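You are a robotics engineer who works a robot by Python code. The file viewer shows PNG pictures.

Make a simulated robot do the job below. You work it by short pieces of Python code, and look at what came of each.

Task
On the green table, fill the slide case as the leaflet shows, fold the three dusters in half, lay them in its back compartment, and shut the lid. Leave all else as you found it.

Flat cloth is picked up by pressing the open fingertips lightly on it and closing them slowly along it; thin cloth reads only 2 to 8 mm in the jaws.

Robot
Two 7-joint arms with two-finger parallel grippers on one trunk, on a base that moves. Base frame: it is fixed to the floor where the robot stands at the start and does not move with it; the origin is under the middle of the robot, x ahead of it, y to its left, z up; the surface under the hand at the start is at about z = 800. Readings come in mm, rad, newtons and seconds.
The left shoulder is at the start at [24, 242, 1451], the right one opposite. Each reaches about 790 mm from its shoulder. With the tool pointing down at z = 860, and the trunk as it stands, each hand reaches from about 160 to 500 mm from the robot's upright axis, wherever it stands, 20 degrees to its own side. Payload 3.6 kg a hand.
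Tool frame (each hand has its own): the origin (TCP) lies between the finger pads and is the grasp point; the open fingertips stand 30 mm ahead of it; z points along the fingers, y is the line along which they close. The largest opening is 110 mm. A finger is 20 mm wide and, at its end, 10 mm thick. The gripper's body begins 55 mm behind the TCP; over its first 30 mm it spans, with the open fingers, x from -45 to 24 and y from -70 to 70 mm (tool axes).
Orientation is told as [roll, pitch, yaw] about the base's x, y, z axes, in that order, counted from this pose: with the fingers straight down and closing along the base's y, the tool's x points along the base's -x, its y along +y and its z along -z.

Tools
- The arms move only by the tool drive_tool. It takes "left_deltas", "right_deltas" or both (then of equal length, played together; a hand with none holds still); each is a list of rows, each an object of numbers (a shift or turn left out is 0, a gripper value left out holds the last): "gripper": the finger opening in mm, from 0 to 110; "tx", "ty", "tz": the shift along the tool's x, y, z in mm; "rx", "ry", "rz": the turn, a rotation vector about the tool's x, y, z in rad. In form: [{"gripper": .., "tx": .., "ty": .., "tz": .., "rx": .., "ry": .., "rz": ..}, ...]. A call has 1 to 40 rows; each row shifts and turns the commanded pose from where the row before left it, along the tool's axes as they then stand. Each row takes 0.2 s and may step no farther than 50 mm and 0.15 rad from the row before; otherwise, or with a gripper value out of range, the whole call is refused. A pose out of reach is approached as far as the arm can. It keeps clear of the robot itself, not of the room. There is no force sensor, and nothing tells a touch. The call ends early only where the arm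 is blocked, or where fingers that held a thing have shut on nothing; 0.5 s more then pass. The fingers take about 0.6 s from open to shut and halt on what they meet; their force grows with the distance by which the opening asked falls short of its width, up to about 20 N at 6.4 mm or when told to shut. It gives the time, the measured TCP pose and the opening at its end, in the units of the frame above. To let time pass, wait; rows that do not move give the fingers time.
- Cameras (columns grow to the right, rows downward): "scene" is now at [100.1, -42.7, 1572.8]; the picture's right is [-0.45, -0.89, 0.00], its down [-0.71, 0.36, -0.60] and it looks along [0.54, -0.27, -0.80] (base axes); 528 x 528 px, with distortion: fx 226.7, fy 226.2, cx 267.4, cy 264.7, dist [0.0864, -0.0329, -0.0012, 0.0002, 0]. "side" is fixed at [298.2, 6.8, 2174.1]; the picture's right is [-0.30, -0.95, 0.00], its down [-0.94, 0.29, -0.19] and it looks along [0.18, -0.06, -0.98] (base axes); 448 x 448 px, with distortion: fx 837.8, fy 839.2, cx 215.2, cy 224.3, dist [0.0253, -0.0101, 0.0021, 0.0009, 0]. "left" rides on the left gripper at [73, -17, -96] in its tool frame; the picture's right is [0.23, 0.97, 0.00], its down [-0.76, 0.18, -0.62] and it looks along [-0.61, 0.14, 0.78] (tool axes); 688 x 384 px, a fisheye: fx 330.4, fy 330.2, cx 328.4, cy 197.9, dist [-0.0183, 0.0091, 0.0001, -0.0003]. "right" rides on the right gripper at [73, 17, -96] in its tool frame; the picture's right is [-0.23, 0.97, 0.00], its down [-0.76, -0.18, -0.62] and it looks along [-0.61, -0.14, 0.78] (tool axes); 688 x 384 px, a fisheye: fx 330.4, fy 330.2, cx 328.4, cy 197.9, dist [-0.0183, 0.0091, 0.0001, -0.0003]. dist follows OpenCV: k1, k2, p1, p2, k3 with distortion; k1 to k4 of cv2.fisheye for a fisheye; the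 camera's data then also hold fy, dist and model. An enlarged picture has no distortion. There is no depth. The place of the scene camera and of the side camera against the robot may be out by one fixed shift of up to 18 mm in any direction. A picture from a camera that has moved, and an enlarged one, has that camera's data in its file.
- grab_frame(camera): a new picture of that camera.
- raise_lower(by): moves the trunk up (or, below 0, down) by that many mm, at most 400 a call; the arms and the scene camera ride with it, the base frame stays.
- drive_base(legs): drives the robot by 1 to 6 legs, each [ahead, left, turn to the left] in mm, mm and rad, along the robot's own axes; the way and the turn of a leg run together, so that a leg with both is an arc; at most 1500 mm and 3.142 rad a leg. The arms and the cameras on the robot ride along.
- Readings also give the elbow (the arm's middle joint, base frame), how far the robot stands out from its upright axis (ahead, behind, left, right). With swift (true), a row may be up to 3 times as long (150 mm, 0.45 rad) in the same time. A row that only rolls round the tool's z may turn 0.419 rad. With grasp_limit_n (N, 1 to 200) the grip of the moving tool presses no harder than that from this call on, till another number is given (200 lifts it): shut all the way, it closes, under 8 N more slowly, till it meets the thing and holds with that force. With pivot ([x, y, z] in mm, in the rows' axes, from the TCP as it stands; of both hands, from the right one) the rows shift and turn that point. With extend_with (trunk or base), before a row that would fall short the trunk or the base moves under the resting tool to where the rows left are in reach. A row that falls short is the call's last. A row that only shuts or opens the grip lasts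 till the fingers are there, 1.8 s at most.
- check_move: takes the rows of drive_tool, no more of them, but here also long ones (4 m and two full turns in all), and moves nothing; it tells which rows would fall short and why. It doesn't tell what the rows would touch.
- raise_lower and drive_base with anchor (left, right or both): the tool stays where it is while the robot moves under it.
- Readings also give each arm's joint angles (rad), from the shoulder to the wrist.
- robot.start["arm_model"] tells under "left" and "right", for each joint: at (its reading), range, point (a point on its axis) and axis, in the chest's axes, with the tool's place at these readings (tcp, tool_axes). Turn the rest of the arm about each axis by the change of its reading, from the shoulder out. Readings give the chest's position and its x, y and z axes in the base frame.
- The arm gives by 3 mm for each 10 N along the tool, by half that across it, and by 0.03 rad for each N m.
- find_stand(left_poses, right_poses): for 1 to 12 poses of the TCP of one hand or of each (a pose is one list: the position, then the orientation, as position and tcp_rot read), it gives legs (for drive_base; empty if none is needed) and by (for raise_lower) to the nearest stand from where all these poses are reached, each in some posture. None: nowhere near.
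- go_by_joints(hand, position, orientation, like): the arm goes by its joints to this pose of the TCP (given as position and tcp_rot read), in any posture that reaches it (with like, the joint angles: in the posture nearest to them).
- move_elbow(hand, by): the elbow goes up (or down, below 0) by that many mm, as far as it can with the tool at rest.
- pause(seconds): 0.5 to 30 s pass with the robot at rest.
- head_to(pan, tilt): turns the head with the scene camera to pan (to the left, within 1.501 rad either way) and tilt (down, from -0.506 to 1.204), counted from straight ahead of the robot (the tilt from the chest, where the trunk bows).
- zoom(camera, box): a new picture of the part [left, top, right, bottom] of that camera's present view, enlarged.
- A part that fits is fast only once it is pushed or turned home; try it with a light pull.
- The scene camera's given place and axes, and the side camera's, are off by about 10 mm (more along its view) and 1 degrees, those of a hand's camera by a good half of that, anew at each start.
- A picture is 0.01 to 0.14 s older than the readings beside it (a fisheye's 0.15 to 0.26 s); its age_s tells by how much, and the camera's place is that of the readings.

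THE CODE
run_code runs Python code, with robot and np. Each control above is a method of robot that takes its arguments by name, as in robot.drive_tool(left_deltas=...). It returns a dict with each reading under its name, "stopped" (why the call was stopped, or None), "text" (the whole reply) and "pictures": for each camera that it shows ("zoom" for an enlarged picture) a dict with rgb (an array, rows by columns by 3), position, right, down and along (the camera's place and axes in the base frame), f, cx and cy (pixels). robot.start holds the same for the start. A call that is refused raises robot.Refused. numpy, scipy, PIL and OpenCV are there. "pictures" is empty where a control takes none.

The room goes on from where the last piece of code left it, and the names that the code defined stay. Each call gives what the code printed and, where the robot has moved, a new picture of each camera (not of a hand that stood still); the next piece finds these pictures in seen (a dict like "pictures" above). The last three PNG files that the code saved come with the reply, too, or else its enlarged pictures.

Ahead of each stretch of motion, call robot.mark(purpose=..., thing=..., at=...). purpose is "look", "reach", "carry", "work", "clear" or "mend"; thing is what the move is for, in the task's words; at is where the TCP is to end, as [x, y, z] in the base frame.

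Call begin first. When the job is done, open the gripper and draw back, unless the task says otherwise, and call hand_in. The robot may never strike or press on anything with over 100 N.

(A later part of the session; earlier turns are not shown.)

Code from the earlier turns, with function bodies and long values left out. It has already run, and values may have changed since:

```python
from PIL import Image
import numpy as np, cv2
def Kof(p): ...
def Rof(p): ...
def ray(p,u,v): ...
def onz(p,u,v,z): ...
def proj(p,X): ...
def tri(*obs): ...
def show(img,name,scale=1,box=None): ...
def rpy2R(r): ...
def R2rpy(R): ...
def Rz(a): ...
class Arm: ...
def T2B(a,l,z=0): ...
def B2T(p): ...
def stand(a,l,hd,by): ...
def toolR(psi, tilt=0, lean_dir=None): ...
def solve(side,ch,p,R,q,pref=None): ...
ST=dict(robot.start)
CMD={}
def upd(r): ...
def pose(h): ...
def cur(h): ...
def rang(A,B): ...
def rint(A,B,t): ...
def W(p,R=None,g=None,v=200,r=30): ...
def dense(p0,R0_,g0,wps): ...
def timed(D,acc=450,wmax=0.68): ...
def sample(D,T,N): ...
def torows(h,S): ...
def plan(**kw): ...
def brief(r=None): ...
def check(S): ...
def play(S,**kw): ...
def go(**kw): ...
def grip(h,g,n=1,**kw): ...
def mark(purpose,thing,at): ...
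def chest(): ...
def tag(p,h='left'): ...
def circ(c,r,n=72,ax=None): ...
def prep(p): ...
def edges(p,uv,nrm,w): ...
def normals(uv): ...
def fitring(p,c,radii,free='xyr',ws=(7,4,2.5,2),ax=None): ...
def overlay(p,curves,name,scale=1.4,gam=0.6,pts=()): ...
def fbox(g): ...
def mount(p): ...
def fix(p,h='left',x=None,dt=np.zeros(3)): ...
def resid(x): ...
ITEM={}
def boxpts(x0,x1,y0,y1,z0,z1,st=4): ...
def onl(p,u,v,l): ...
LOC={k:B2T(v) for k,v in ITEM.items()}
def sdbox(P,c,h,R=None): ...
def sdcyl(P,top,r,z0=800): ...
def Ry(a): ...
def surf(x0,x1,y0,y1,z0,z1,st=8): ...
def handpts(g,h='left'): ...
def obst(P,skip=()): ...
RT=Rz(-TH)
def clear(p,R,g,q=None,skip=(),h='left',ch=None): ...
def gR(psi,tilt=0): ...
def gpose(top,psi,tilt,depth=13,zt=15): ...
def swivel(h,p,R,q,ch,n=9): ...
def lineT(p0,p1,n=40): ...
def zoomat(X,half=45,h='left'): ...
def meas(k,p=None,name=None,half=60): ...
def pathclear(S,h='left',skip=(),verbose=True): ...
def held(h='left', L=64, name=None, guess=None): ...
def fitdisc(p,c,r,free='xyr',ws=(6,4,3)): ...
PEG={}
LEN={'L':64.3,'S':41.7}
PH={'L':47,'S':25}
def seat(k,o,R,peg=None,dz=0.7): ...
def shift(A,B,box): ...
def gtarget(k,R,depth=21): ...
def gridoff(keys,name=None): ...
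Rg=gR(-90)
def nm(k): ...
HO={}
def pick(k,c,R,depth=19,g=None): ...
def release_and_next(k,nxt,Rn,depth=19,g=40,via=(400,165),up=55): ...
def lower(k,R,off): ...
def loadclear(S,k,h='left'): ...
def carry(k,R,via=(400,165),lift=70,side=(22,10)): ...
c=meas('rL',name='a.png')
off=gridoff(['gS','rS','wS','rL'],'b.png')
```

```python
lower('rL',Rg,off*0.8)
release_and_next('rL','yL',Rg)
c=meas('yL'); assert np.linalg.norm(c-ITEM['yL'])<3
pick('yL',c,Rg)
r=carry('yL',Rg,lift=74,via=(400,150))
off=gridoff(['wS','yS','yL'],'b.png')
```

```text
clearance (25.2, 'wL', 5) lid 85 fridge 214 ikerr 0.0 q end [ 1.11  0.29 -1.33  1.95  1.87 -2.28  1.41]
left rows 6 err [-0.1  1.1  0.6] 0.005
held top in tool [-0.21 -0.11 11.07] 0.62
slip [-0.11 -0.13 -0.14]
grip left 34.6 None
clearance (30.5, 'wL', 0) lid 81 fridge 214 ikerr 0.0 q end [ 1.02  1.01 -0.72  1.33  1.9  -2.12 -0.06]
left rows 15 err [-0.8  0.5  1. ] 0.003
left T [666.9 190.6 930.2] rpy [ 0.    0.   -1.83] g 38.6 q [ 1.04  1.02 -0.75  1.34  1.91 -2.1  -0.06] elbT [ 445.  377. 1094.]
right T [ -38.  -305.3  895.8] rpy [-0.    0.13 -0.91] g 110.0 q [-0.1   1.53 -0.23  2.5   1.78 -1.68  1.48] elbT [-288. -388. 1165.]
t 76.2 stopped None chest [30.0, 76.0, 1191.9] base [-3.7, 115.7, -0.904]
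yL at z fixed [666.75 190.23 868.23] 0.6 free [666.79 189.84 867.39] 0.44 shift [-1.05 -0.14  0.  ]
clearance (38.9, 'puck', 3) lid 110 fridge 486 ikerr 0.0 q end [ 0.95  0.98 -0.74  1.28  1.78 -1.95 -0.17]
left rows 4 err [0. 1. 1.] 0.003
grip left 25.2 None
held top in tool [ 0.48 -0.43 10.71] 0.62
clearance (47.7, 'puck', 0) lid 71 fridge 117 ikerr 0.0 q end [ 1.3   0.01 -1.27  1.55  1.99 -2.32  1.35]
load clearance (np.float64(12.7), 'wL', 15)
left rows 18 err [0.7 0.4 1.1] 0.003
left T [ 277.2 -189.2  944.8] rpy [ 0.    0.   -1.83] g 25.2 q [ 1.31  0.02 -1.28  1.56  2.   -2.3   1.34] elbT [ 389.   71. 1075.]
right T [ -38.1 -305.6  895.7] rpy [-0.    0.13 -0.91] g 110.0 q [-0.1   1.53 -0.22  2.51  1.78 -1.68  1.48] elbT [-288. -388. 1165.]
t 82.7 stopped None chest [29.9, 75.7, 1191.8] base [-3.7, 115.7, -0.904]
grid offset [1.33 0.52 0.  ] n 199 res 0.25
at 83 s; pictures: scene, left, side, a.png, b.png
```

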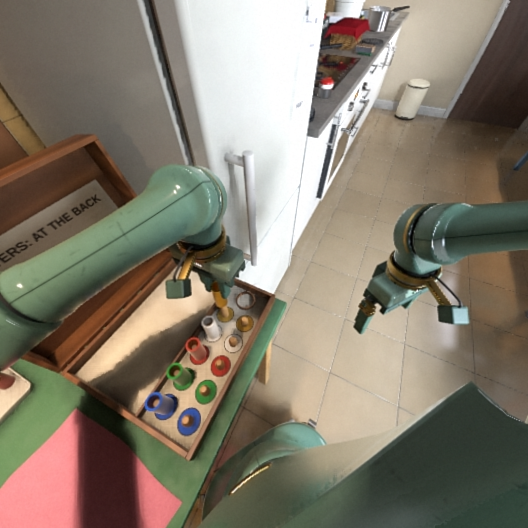

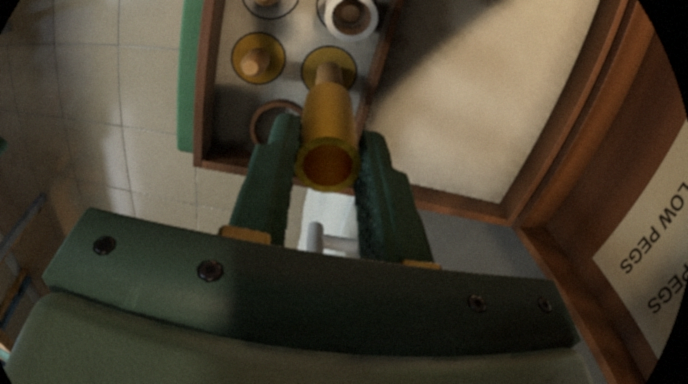

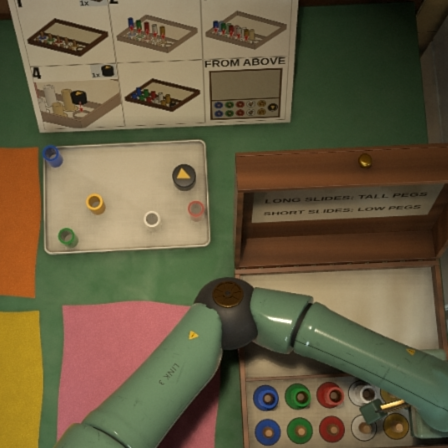

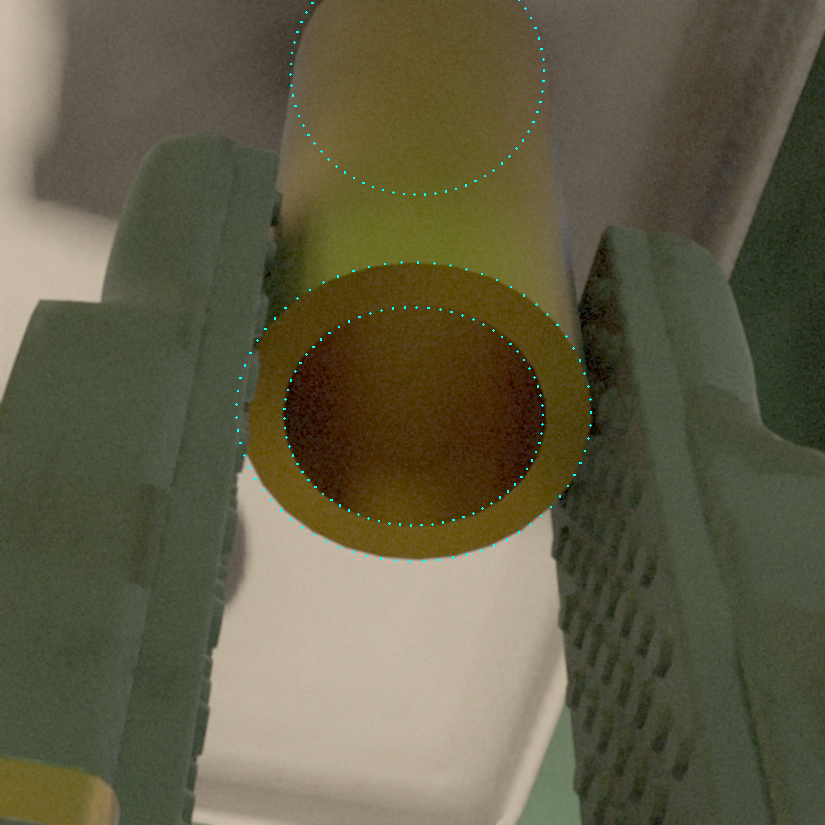

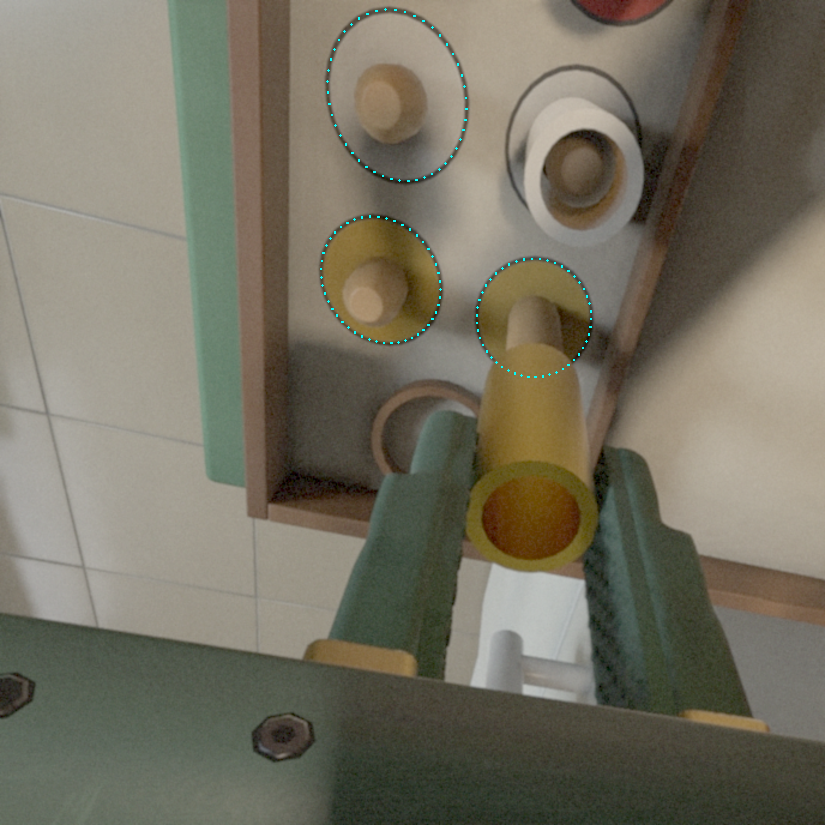

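```python
lower('yL',Rg,off*0.6)
release_and_next('yL','wS',Rg,via=(400,150))
c=meas('wS'); assert np.linalg.norm(c-ITEM['wS'])<3
pick('wS',c,Rg)
def carryS(k,R,via=(400,165),lift=52,zc=940):
    ps=seat(k,HO[k],R); mark('carry',nm(k),ps); p0,R_=cur('left'); top=ps+[0,0,PH[k[1]]+17]
    S=plan(left=[W(p0+[0,0,lift],v=160,r=25),W(T2B(*via,zc+5),rint(R_,R,0.5),v=240,r=90),W(np.r_[top[:2],zc],R,v=230,r=22),W(top,v=110)])
    m=pathclear(S); m2=loadclear(S,k); assert m>5 and m2>5
    r=play(S); brief(); return r
r=carryS('wS',Rg)
off=gridoff(['rS','wS','yS','wL','rL'],'b.png')
```

```text
clearance (25.6, 'wL', 5) lid 90 fridge 118 ikerr 0.0 q end [ 1.16  0.01 -1.27  1.5   1.77 -2.23  1.21]
left rows 6 err [1.  0.7 0.3] 0.003
held top in tool [ 0.17 -0.07 11.02] 0.77
slip [-0.31  0.37  0.31]
grip left 35.2 None
clearance (30.6, 'wL', 0) lid 73 fridge 118 ikerr 0.0 q end [ 0.83  1.19 -0.72  1.84  1.97 -2.03  0.25]
left rows 15 err [0.3 1.7 1.5] 0.005
left T [564.6 180.5 926.5] rpy [ 0.    0.01 -1.83] g 41.2 q [ 0.87  1.21 -0.77  1.84  1.97 -2.    0.24] elbT [ 421.  431. 1108.]
right T [ -38.1 -305.4  895.8] rpy [-0.    0.13 -0.91] g 110.0 q [-0.11  1.53 -0.22  2.5   1.78 -1.69  1.48] elbT [-288. -387. 1164.]
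t 88.4 stopped None chest [29.9, 76.2, 1192.2] base [-3.7, 115.8, -0.904]
wS at z fixed [564.94 177.88 845.6 ] 0.31 free [564.93 178.38 846.98] 0.36 shift [ 0.16 -0.91  0.  ]
clearance (22.6, 'table', 4) lid 81 fridge 474 ikerr 0.0 q end [ 0.73  1.14 -0.77  1.75  1.76 -1.82  0.11]
left rows 5 err [0.5 1.4 1.5] 0.007
grip left 24.6 None
held top in tool [ 1.32 -0.32  9.08] 0.37
clearance (28.9, 'wL', 14) lid 79 fridge 175 ikerr 0.0 q end [ 1.15  0.06 -1.35  1.8   1.91 -2.34  1.54]
load clearance (np.float64(16.8), 'rL', 11)
left rows 15 err [0.1 0.5 1.3] 0.004
left T [ 224.8 -139.6  903.8] rpy [-0.    0.   -1.83] g 24.6 q [ 1.17  0.07 -1.36  1.81  1.92 -2.31  1.54] elbT [ 383.   96. 1034.]
right T [ -38.1 -305.6  895.7] rpy [-0.    0.13 -0.91] g 110.0 q [-0.11  1.53 -0.21  2.5   1.78 -1.69  1.48] elbT [-289. -387. 1164.]
t 93.7 stopped None chest [29.7, 75.8, 1192.3] base [-3.7, 115.7, -0.904]
grid offset [0.03 0.24 0.  ] n 211 res 1.22
at 94 s; pictures: scene, left, side, a.png, b.png
```

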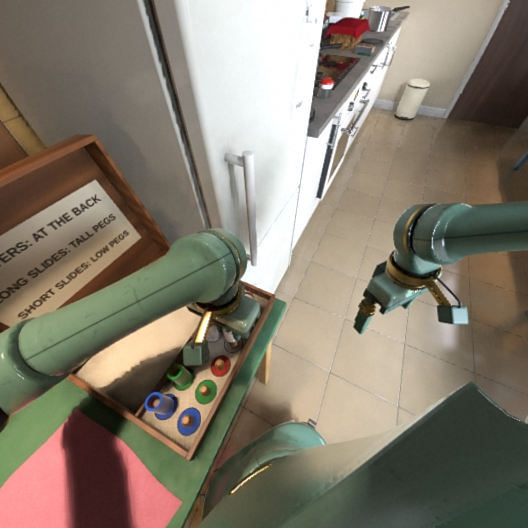

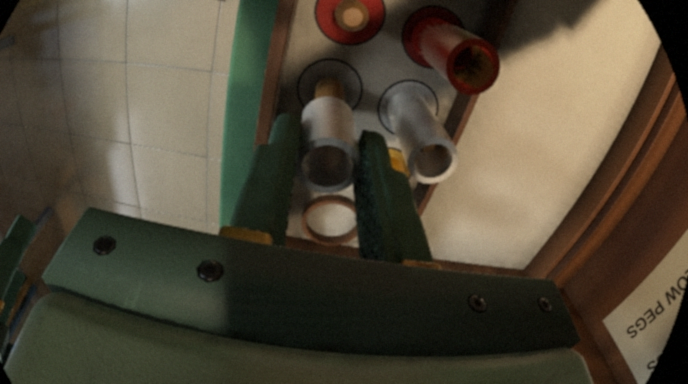

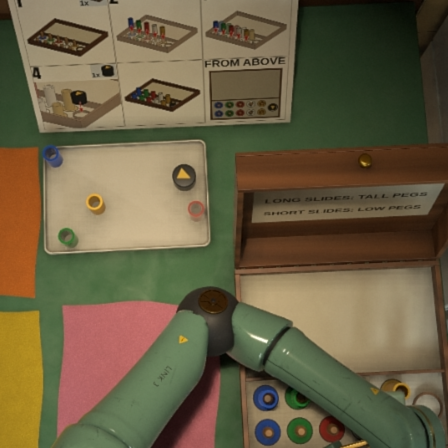

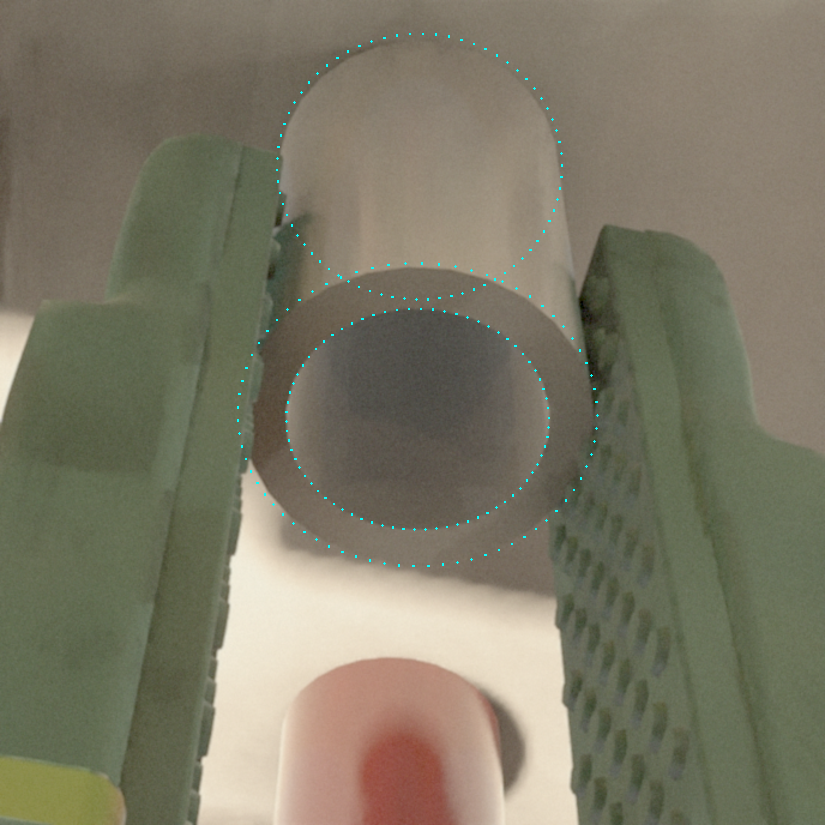

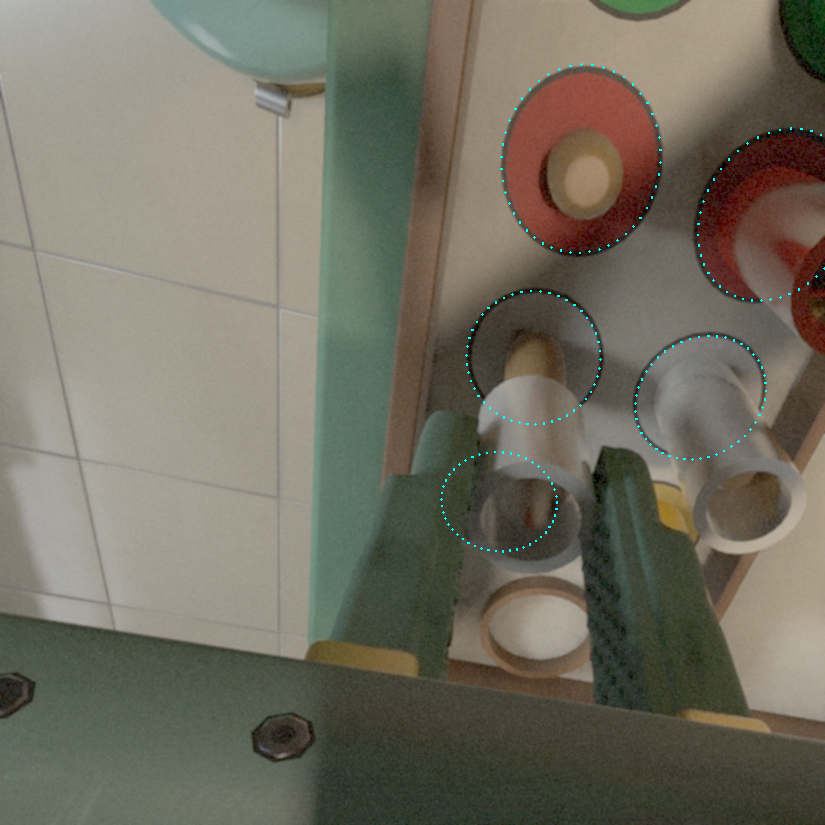

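```python
def held(h='left',L=64,name=None,guess=None):
    # fit the held slide's top rim; it hangs upright, its height in the jaws is taken as known
    t,R=pose(h); X=t+R@guess; p=zoomat(X,75,h)
    c,_,e=fitring(p,X,[12.9,9.5],free='xy',ws=(16,10,6,3,2)); o=R.T@(c-t); print('held top in tool',o,round(e,2))
    if name: overlay(p,[circ(c,13),circ(c,9.5),circ(c-[0,0,L],13)],name,1.0,0.5)
    return o
def gtarget(k,R,depth=21): return ITEM[k]-[0,0,depth-8]-R[:,2]*22
def pick(k,c,R,depth=19,g=None):
    ITEM[k]=c; LOC[k]=B2T(c); pg=gtarget(k,R,depth); mark('reach',nm(k),pg)
    S=plan(left=[W(pg+[0,0,26],R,g=g,v=110,r=8),W(pg,v=80)]); m=pathclear(S,skip=[k]); assert m>2.5
    play(S); grip('left',0); assert 22<ST['left_gripper_width']<27
    t,R_=pose('left'); HO[k]=held(L=LEN[k[1]],guess=R_.T@(c+[0,0,0.5]-t),name='a.png'); del LOC[k]
def release_and_next(k,nxt,Rn,depth=19,g=40,via=(400,165),up=62,gr=32):
    p0,R=cur('left'); LOC[k]=B2T(PEG[k]+[0,0,LEN[k[1]]])
    mark('clear',nm(k),p0+[0,0,up]); grip('left',gr)
    pg=gtarget(nxt,Rn,depth); mark('reach',nm(nxt) if nxt!='puck' else 'black piece',pg)
    S=plan(left=[W(p0+[0,0,up+8],v=150,r=20),W(T2B(*via,940),rint(R,Rn,0.5),g=g,v=240,r=90),W(pg+[0,0,52],Rn,g=g,v=240)])
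    m=pathclear(S,skip=[k]); assert m>4
    r=play(S); brief(); return r
HO['wS']=held(L=41.7,guess=np.array([0,0,10.7]))
zring=zoomat(T2B(250,-240,815),50)
lower('wS',Rg,off*0.7)
Rt=gR(-90,10)
release_and_next('wS','rS',Rt)
c=meas('rS',name='a.png')
```

```text
held top in tool [ 0.2  -0.12 10.7 ] 0.54
clearance (22.7, 'rim', 4) lid 95 fridge 176 ikerr 0.0 q end [ 1.05  0.07 -1.36  1.76  1.75 -2.28  1.43]
left rows 5 err [0.5 0.7 1.2] 0.004
held top in tool [ 0.17 -0.14 10.7 ] 0.52
slip [-0.02 -0.02  0.  ]
grip left 31.6 None
clearance (8.0, 'wL', 0) lid 28 fridge 176 ikerr 0.0 q end [ 0.8   1.   -0.62  1.73  1.85 -1.93  0.17]
left rows 15 err [0.5 1.7 1.6] 0.007
left T [575.9 112.3 909.9] rpy [ 0.   -0.17 -1.83] g 39.6 q [ 0.83  1.02 -0.67  1.74  1.85 -1.91  0.17] elbT [ 427.  391. 1065.]
right T [ -38.1 -305.4  895.8] rpy [-0.    0.13 -0.91] g 110.0 q [-0.12  1.54 -0.21  2.51  1.78 -1.68  1.48] elbT [-287. -387. 1165.]
t 99.3 stopped None chest [30.0, 76.0, 1191.5] base [-3.7, 115.7, -0.904]
rS at z fixed [577.75 106.8  845.65] 0.67 free [577.69 107.35 846.55] 0.59 shift [1.93 0.17 0.  ]
at 99 s; pictures: scene, left, side, b.png, a.png
```

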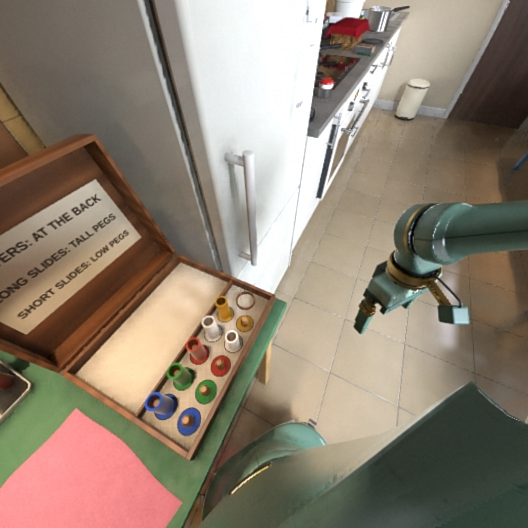

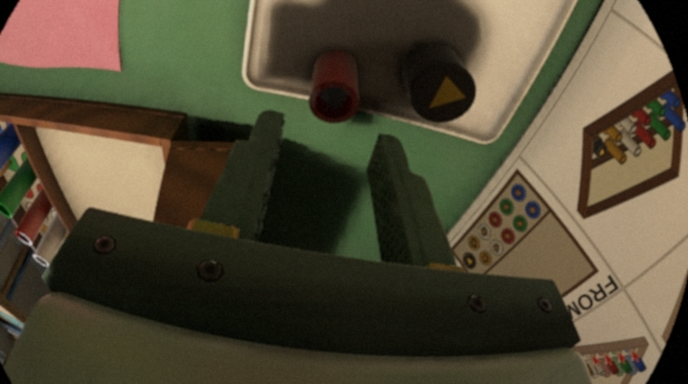

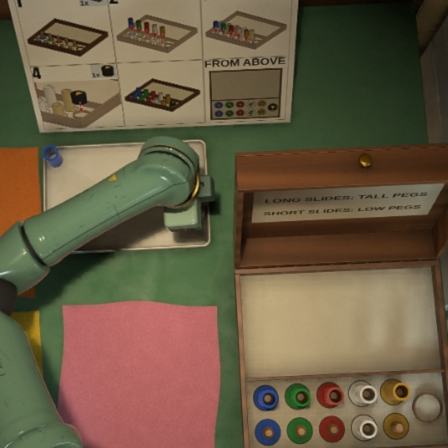

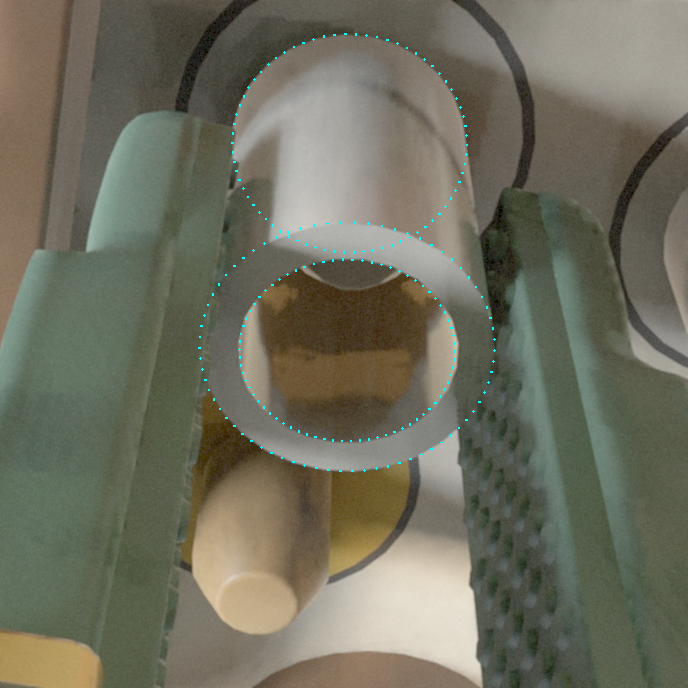

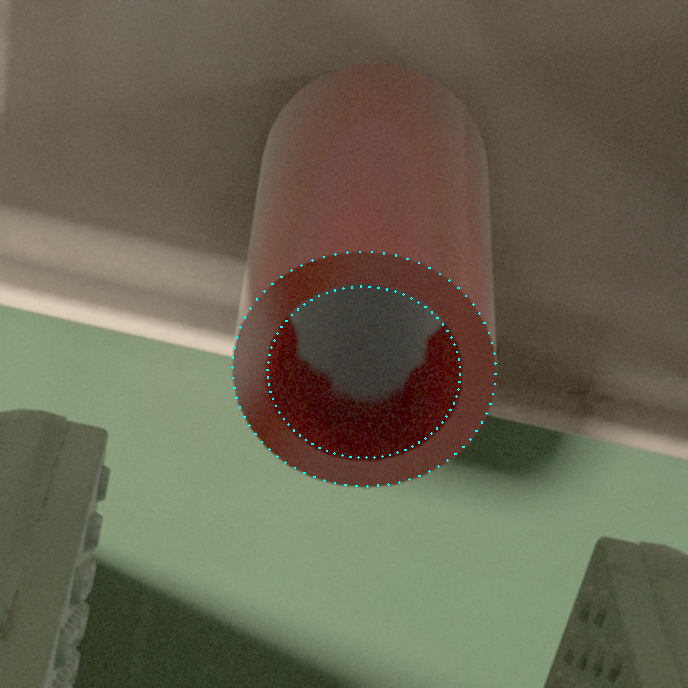

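```python
zpk=zoomat(ITEM['puck'],60); zlf=fix(tag(robot.zoom(camera='left',box=[450,170,600,310])['pictures']['zoom']))
pick('rS',c,Rt)
r=carryS('rS',Rt,via=(400,150))
off=gridoff(['gS','rS','rL'],'b.png')
Image.fromarray(np.clip(255*(np.hstack([zpk['rgb'],zlf['rgb']])/255.)**0.55,0,255).astype('uint8')).save('c.png')
```

```text
clearance (11.5, 'puck', 3) lid 28 fridge 421 ikerr 0.0 q end [ 0.73  0.96 -0.65  1.65  1.71 -1.78  0.05]
left rows 4 err [0.8 1.2 1.3] 0.006
grip left 24.8 None
held top in tool [-2.69  0.08 12.48] 0.86
clearance (27.9, 'lid', 0) lid 28 fridge 240 ikerr 8.7 q end [ 1.03  0.27 -1.31  2.17  1.74 -2.31  1.58]
load clearance (np.float64(12.9), 'gL', 10)
left rows 14 err [-0.3  0.9  0.9] 0.002
left T [224.3 -83.  906.1] rpy [ 0.   -0.17 -1.83] g 24.8 q [ 1.04  0.27 -1.32  2.17  1.74 -2.29  1.58] elbT [ 400.  162. 1003.]
right T [ -38.3 -305.4  895.8] rpy [-0.    0.13 -0.91] g 110.0 q [-0.12  1.53 -0.21  2.5   1.78 -1.69  1.48] elbT [-289. -387. 1163.]
t 104.2 stopped None chest [29.6, 76.1, 1192.3] base [-3.7, 115.7, -0.904]
grid offset [-0.2   0.27  0.  ] n 146 res 0.8
at 104 s; pictures: scene, left, side, a.png, b.png, c.png
```

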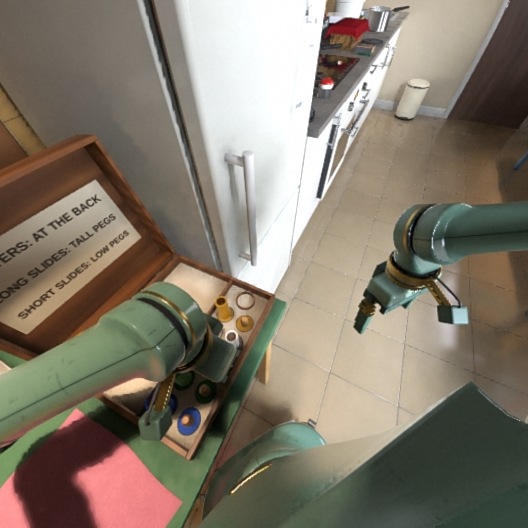

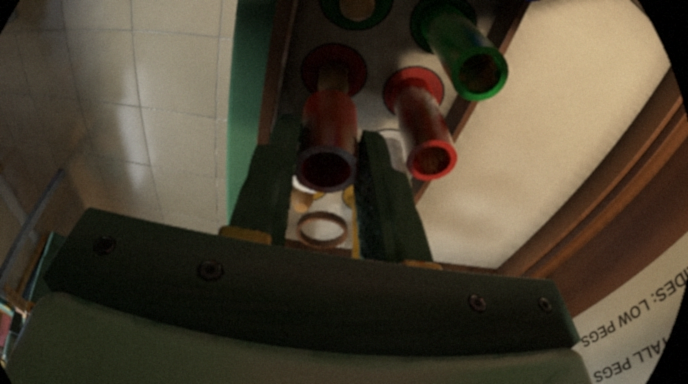

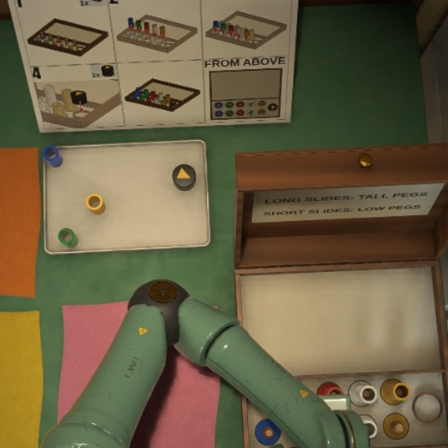

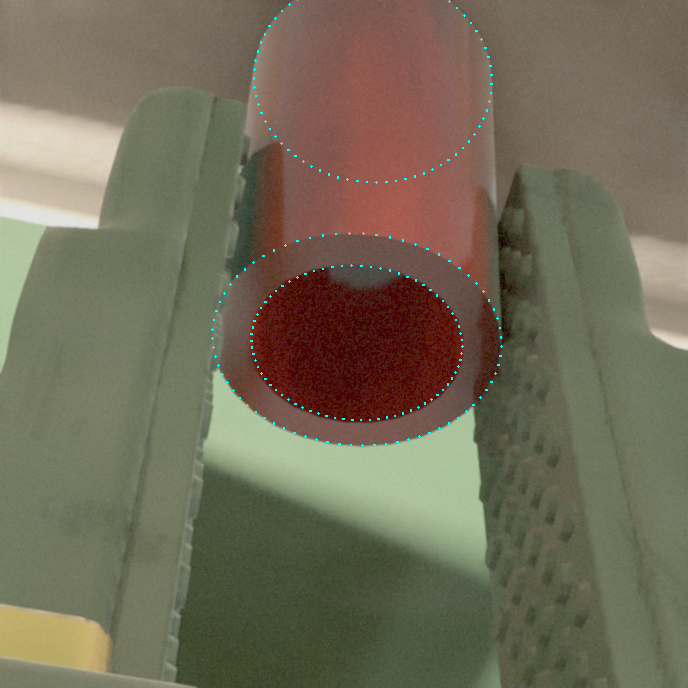

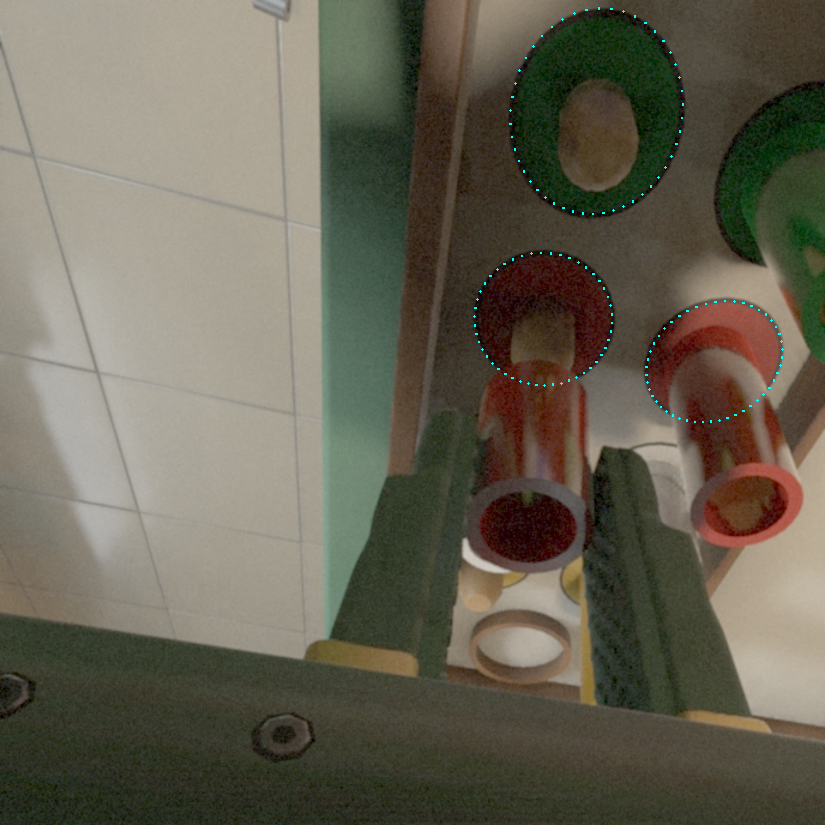

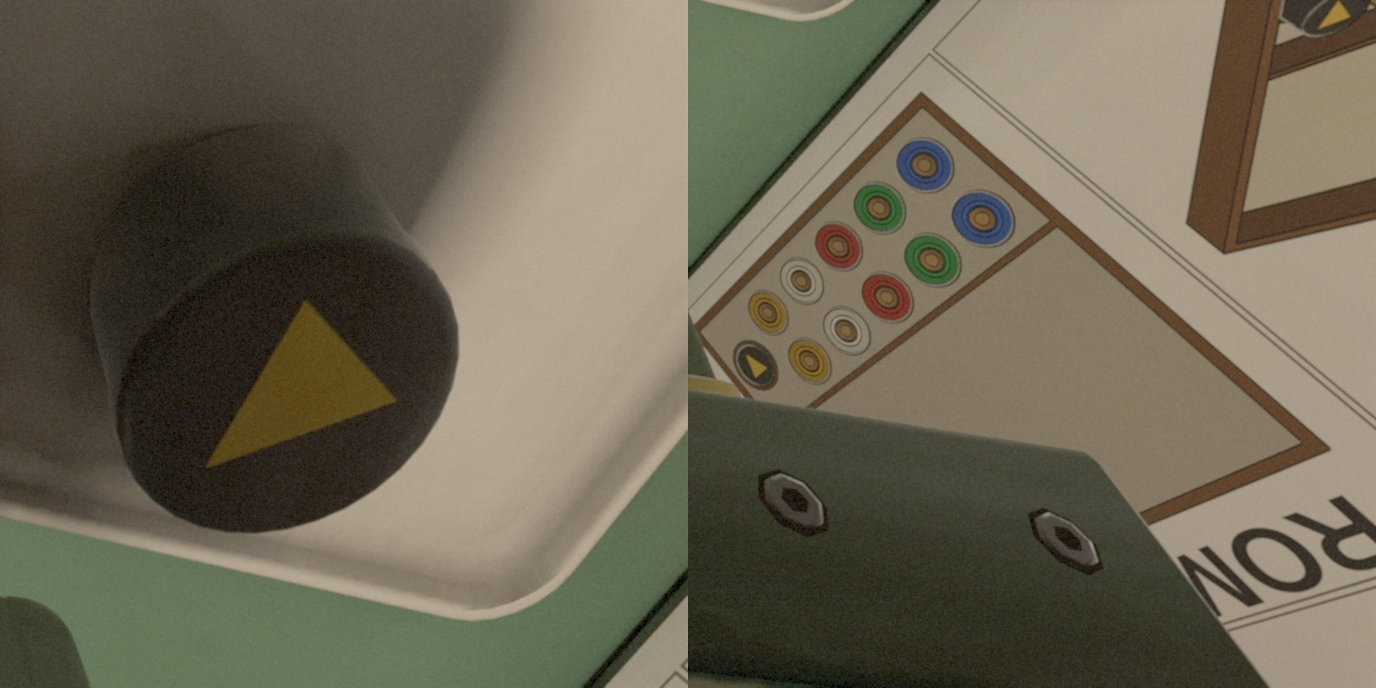

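```python
cpk,rr,e=fitring(zpk,onz(zpk,288,386,836),[18.5],ws=(8,4,2)); print('puck',B2T(cpk),rr,e)
TRI=np.array([B2T(onz(zpk,u,v,836)) for u,v in [(305,300),(396,401),(205,468)]]); print(TRI-B2T(cpk),[np.linalg.norm(TRI[i]-TRI[i-1]).round(1) for i in range(3)])
lower('rS',Rt,off*0.7)
release_and_next('rS','yS',Rg)
c=meas('yS'); assert np.linalg.norm(c-ITEM['yS'])<4
for k in('gS',):
    ITEM[k]=meas(k); LOC[k]=B2T(ITEM[k])
pick('yS',c,Rg)
r=carryS('yS',Rg,via=(400,160))
off=gridoff(['wS','yS','yL'],'b.png')
```

```text
puck [636.1 123.8 836. ] [19.08] 0.31276359533258896
[[ -3.65  11.06   0.  ]
 [ 12.93   2.35   0.  ]
 [ -4.81 -11.4    0.  ]] [np.float64(22.5), np.float64(18.7), np.float64(22.4)]
clearance (22.7, 'rim', 4) lid 114 fridge 241 ikerr 0.0 q end [ 0.9   0.28 -1.31  2.11  1.54 -2.22  1.42]
left rows 5 err [0.9 1.1 0.6] 0.003
held top in tool [-2.65  0.03 12.47] 0.65
slip [ 0.03 -0.06 -0.01]
grip left 31.8 None
clearance (8.4, 'rL', 0) lid 98 fridge 241 ikerr 7.7 q end [ 0.56  1.37 -0.54  1.71  1.93 -1.79 -0.13]
left rows 15 err [0.6 2.3 1.9] 0.002
left T [597.2 272.  910.5] rpy [ 0.   -0.   -1.83] g 39.8 q [ 0.63  1.4  -0.63  1.72  1.94 -1.75 -0.14] elbT [ 394.  475. 1139.]
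right T [ -38.1 -305.3  895.8] rpy [-0.    0.13 -0.91] g 110.0 q [-0.12  1.53 -0.2   2.5   1.78 -1.69  1.48] elbT [-289. -387. 1164.]
t 109.8 stopped None chest [29.9, 76.2, 1192.0] base [-3.7, 115.7, -0.904]
yS at z fixed [597.48 269.04 845.65] 0.46 free [597.44 269.28 846.16] 0.49 shift [ 0.23 -0.64  0.  ]
gS at z fixed [544.54 315.25 845.65] 0.62 free [544.75 315.5  846.73] 0.61 shift [ 0.02 -0.94  0.  ]
clearance (22.6, 'table', 3) lid 172 fridge 565 ikerr 0.0 q end [ 0.56  1.32 -0.66  1.65  1.81 -1.64 -0.21]
left rows 4 err [1.  2.5 0.9] 0.002
grip left 25.2 None
held top in tool [-1.66  0.07 11.95] 0.47
clearance (29.3, 'yL', 16) lid 83 fridge 129 ikerr 0.0 q end [ 1.13 -0.08 -1.27  1.58  1.86 -2.39  1.45]
load clearance (np.float64(13.9), 'wL', 13)
left rows 17 err [0.6 1.  1.6] 0.002
left T [ 224.3 -186.1  907. ] rpy [-0.    0.   -1.83] g 25.2 q [ 1.15 -0.07 -1.29  1.59  1.87 -2.36  1.45] elbT [ 353.   65. 1031.]
right T [ -38.  -305.6  895.6] rpy [-0.    0.13 -0.91] g 110.0 q [-0.13  1.53 -0.2   2.51  1.78 -1.69  1.48] elbT [-289. -387. 1164.]
t 115.4 stopped None chest [30.0, 75.6, 1191.7] base [-3.7, 115.7, -0.904]
grid offset [1.21 0.1  0.  ] n 155 res 0.26
at 115 s; pictures: scene, left, side, a.png, b.png
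```

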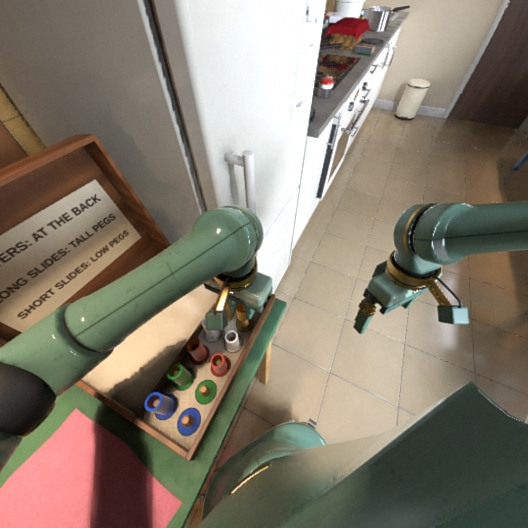

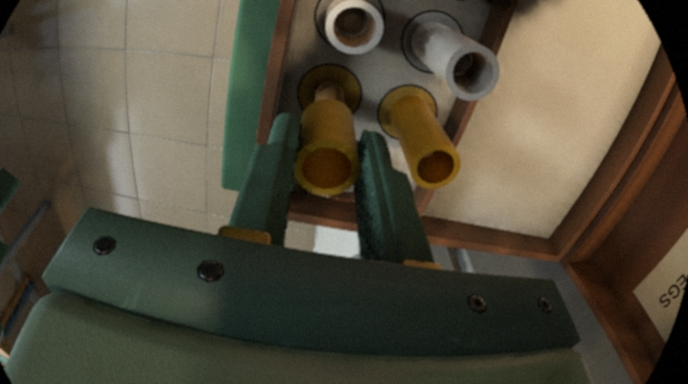

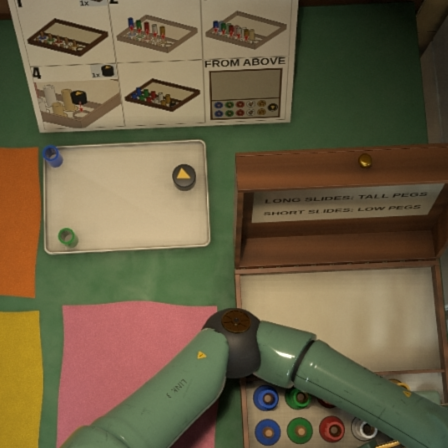

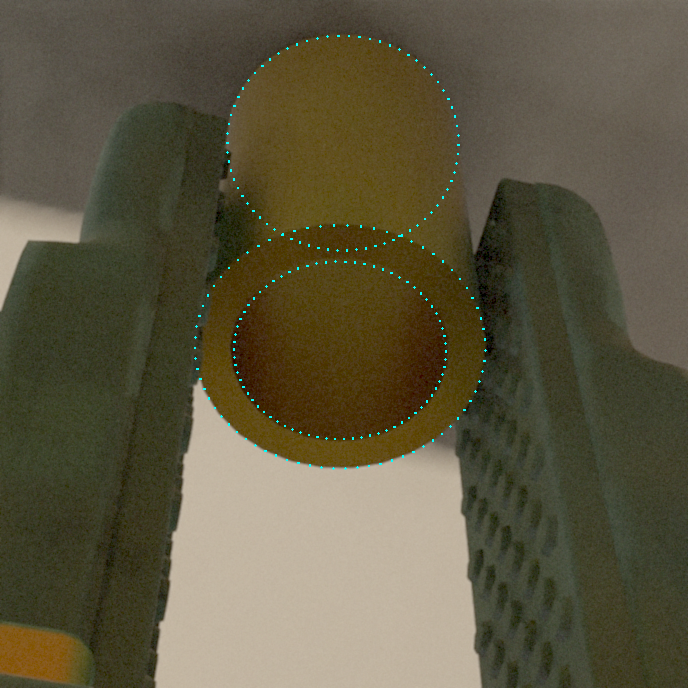

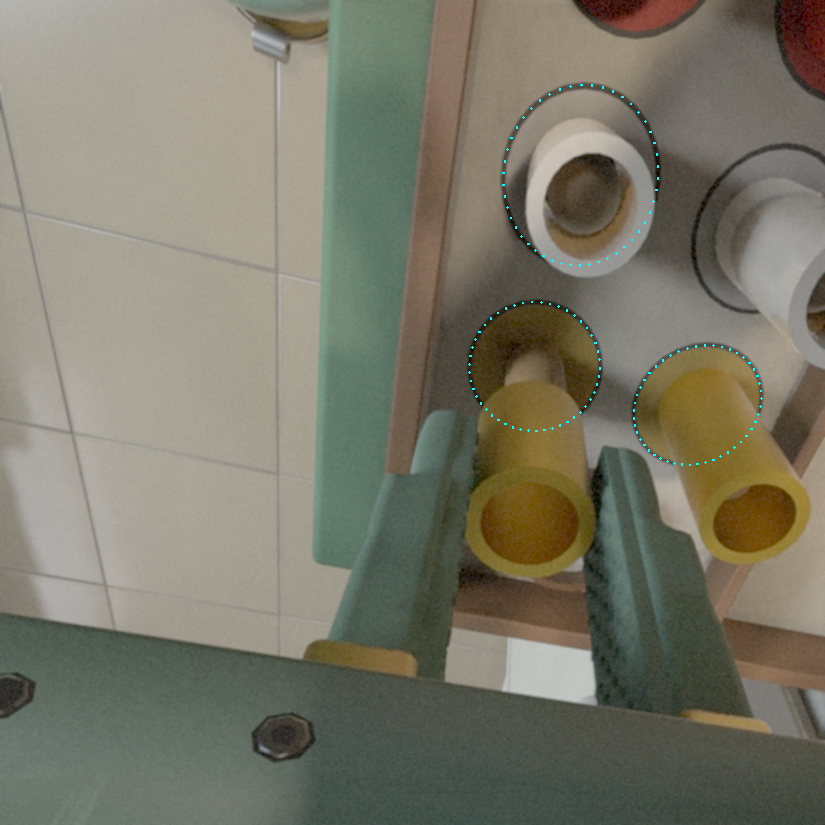

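```python
def err(h='left'): return pose(h)[0]-cur(h)[0]
lower('yS',Rg,off*0.7-err()*0.7)
CMD['left']=(CMD['left'][0]+0.7*err(),CMD['left'][1])
release_and_next('yS','gS',Rg,via=(400,160))
c=meas('gS'); assert np.linalg.norm(c-ITEM['gS'])<4
pick('gS',c,Rg)
r=carryS('gS',Rg,via=(400,165))
off=gridoff(['bS','gS','gL'],'b.png')
```

```text
clearance (22.7, 'rim', 4) lid 117 fridge 129 ikerr 0.0 q end [ 1.03 -0.08 -1.27  1.52  1.68 -2.29  1.31]
left rows 5 err [0.9 1.2 0.2] 0.005
held top in tool [-1.64  0.16 11.95] 1.0
slip [ 0.02  0.09 -0.  ]
grip left 32.0 None
clearance (7.2, 'yL', 0) lid 85 fridge 129 ikerr 0.0 q end [ 0.28  1.77 -0.6   1.93  1.95 -1.26 -0.29]
left rows 17 err [-0.6  1.1  1.3] 0.005
left T [543.7 316.2 909.9] rpy [-0.    0.   -1.83] g 40.0 q [ 0.42  1.74 -0.71  1.94  1.94 -1.32 -0.28] elbT [ 366.  505. 1228.]
right T [ -38.  -305.2  895.8] rpy [-0.    0.13 -0.91] g 110.0 q [-0.09  1.53 -0.23  2.5   1.78 -1.68  1.48] elbT [-288. -388. 1165.]
t 121.8 stopped None chest [30.0, 76.2, 1192.0] base [-3.7, 115.7, -0.904]
gS at z fixed [544.1  314.36 845.65] 0.51 free [544.12 314.25 845.4 ] 0.43 shift [-0.44 -0.89  0.  ]
clearance (22.6, 'table', 3) lid 217 fridge 579 ikerr 0.0 q end [ 0.38  1.62 -0.75  1.87  1.8  -1.25 -0.28]
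left rows 4 err [-0.3  0.9  1.9] 0.005
grip left 25.0 None
held top in tool [ 0.02  0.03 11.85] 0.45
clearance (28.7, 'gL', 14) lid 97 fridge 274 ikerr 3.7 q end [ 1.06  0.31 -1.35  2.21  2.03 -2.49  1.79]
load clearance (np.float64(14.1), 'bL', 11)
left rows 15 err [-0.7 -0.2  0.9] 0.003
left T [224.7 -38.9 906.2] rpy [-0.    0.   -1.83] g 25.0 q [ 1.1   0.31 -1.38  2.22  2.01 -2.43  1.77] elbT [ 413.  167. 1017.]
right T [ -38.1 -305.6  895.7] rpy [-0.    0.13 -0.91] g 110.0 q [-0.1   1.53 -0.23  2.5   1.78 -1.68  1.48] elbT [-288. -388. 1165.]
t 127.1 stopped None chest [29.8, 75.8, 1191.9] base [-3.7, 115.7, -0.904]
grid offset [-0.3  -0.54  0.  ] n 134 res 0.51
at 127 s; pictures: scene, left, side, a.png, b.png
```

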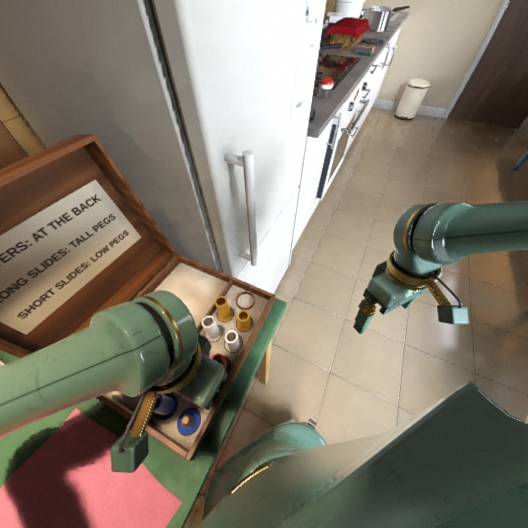

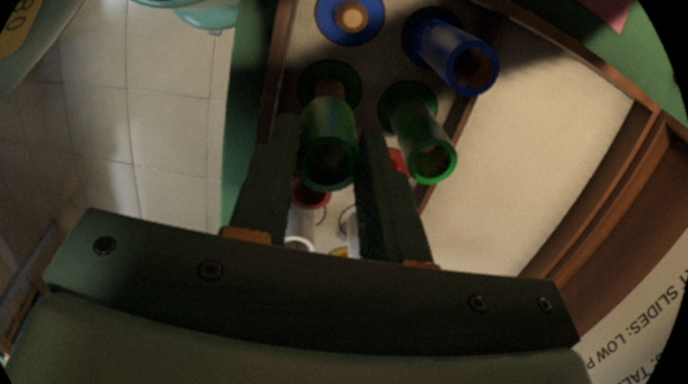

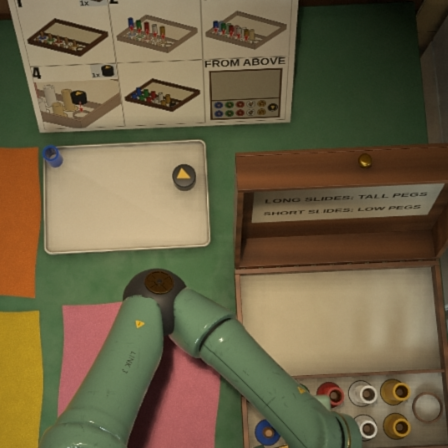

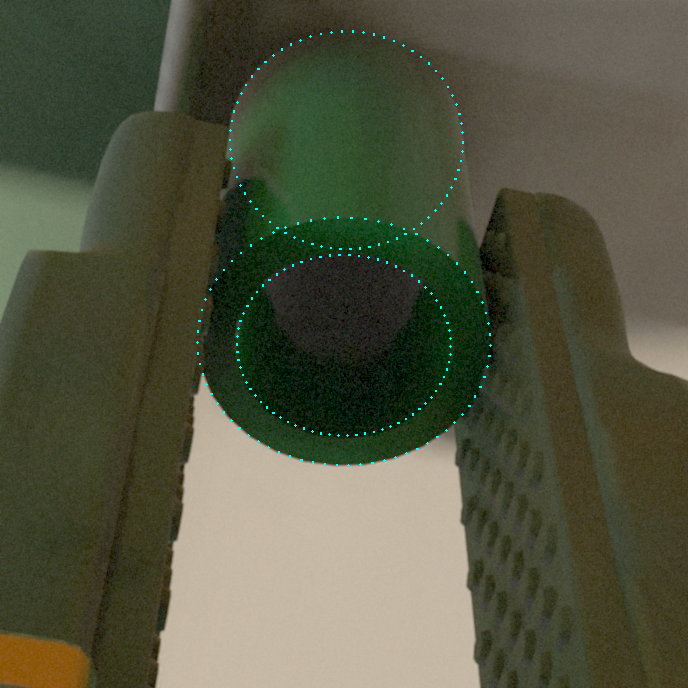

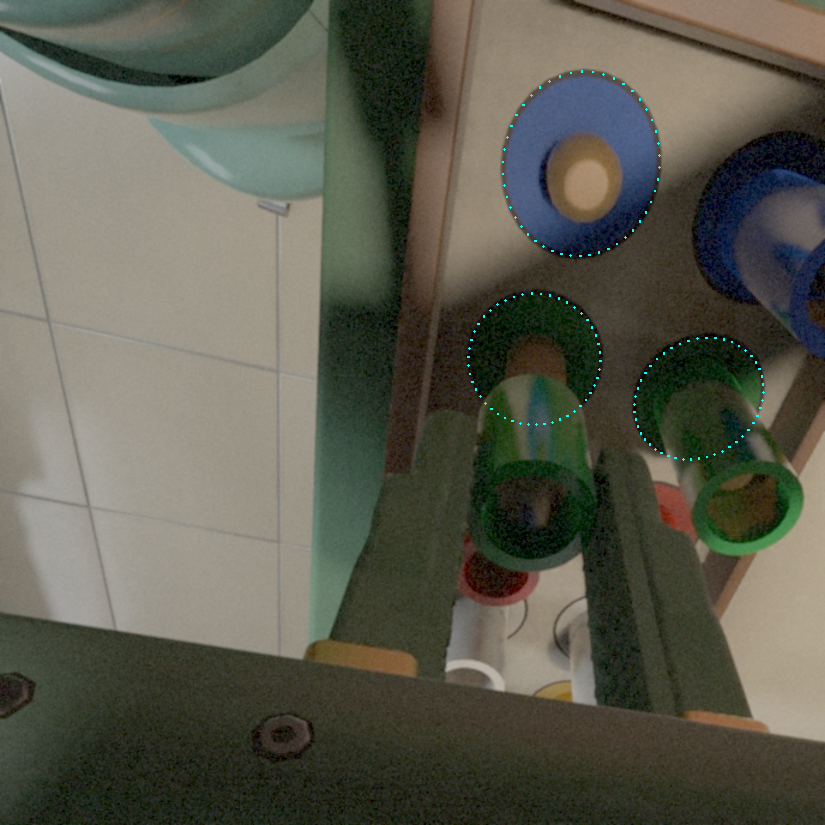

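```python
lower('gS',Rg,off*0.7)
release_and_next('gS','bS',Rg,via=(425,140))
c=meas('bS'); assert np.linalg.norm(c-ITEM['bS'])<4
pick('bS',c,Rg)
k='bS'; ps=seat(k,HO[k],Rg); p0,_=cur('left'); top=ps+[0,0,42]
S=plan(left=[W(p0+[0,0,52],v=160,r=25),W(T2B(400,90,942),v=240,r=100),W(np.r_[top[:2],936],v=230,r=20),W(top,v=110)])
pathclear(S); loadclear(S,k); check(S)
```

```text
clearance (23.2, 'rim', 4) lid 110 fridge 274 ikerr 0.0 q end [ 0.93  0.32 -1.35  2.16  1.83 -2.44  1.64]
left rows 5 err [-0.   0.6  1.2] 0.003
held top in tool [ 0.01  0.1  11.85] 0.88
slip [-0.01  0.07 -0.  ]
grip left 32.0 None
clearance (7.7, 'gL', 0) lid 69 fridge 274 ikerr 0.0 q end [ 0.62  1.11 -0.2   1.22  1.8  -2.11 -0.44]
left rows 17 err [-0.4  1.   2.1] 0.004
left T [681.3 338.9 910.7] rpy [-0.    0.   -1.83] g 40.0 q [ 0.63  1.13 -0.24  1.22  1.82 -2.09 -0.44] elbT [ 409.  433. 1081.]
right T [ -38.  -305.3  895.8] rpy [-0.    0.13 -0.91] g 110.0 q [-0.1   1.53 -0.23  2.5   1.78 -1.69  1.48] elbT [-288. -387. 1164.]
t 133.3 stopped None chest [30.0, 76.2, 1192.4] base [-3.7, 115.7, -0.904]
bS at z fixed [680.58 337.94 845.65] 0.54 free [680.57 337.96 845.67] 0.61 shift [-1.4 -0.1  0. ]
clearance (22.6, 'table', 3) lid 254 fridge 579 ikerr 0.0 q end [ 0.57  1.05 -0.23  1.15  1.67 -1.94 -0.56]
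left rows 4 err [-0.3  0.9  1.9] 0.005
grip left 25.0 None
held top in tool [ 0.42 -0.11 11.95] 0.52
clearance (29.2, 'bL', 15) lid 55 fridge 323 ikerr 0.0 q end [ 1.06  0.44 -1.39  2.39  2.01 -2.45  1.83]
load clearance (np.float64(10.1), 'bL', 13)
16 rows: every row is in reach
at 135 s; pictures: scene, left, side, b.png, a.png
```

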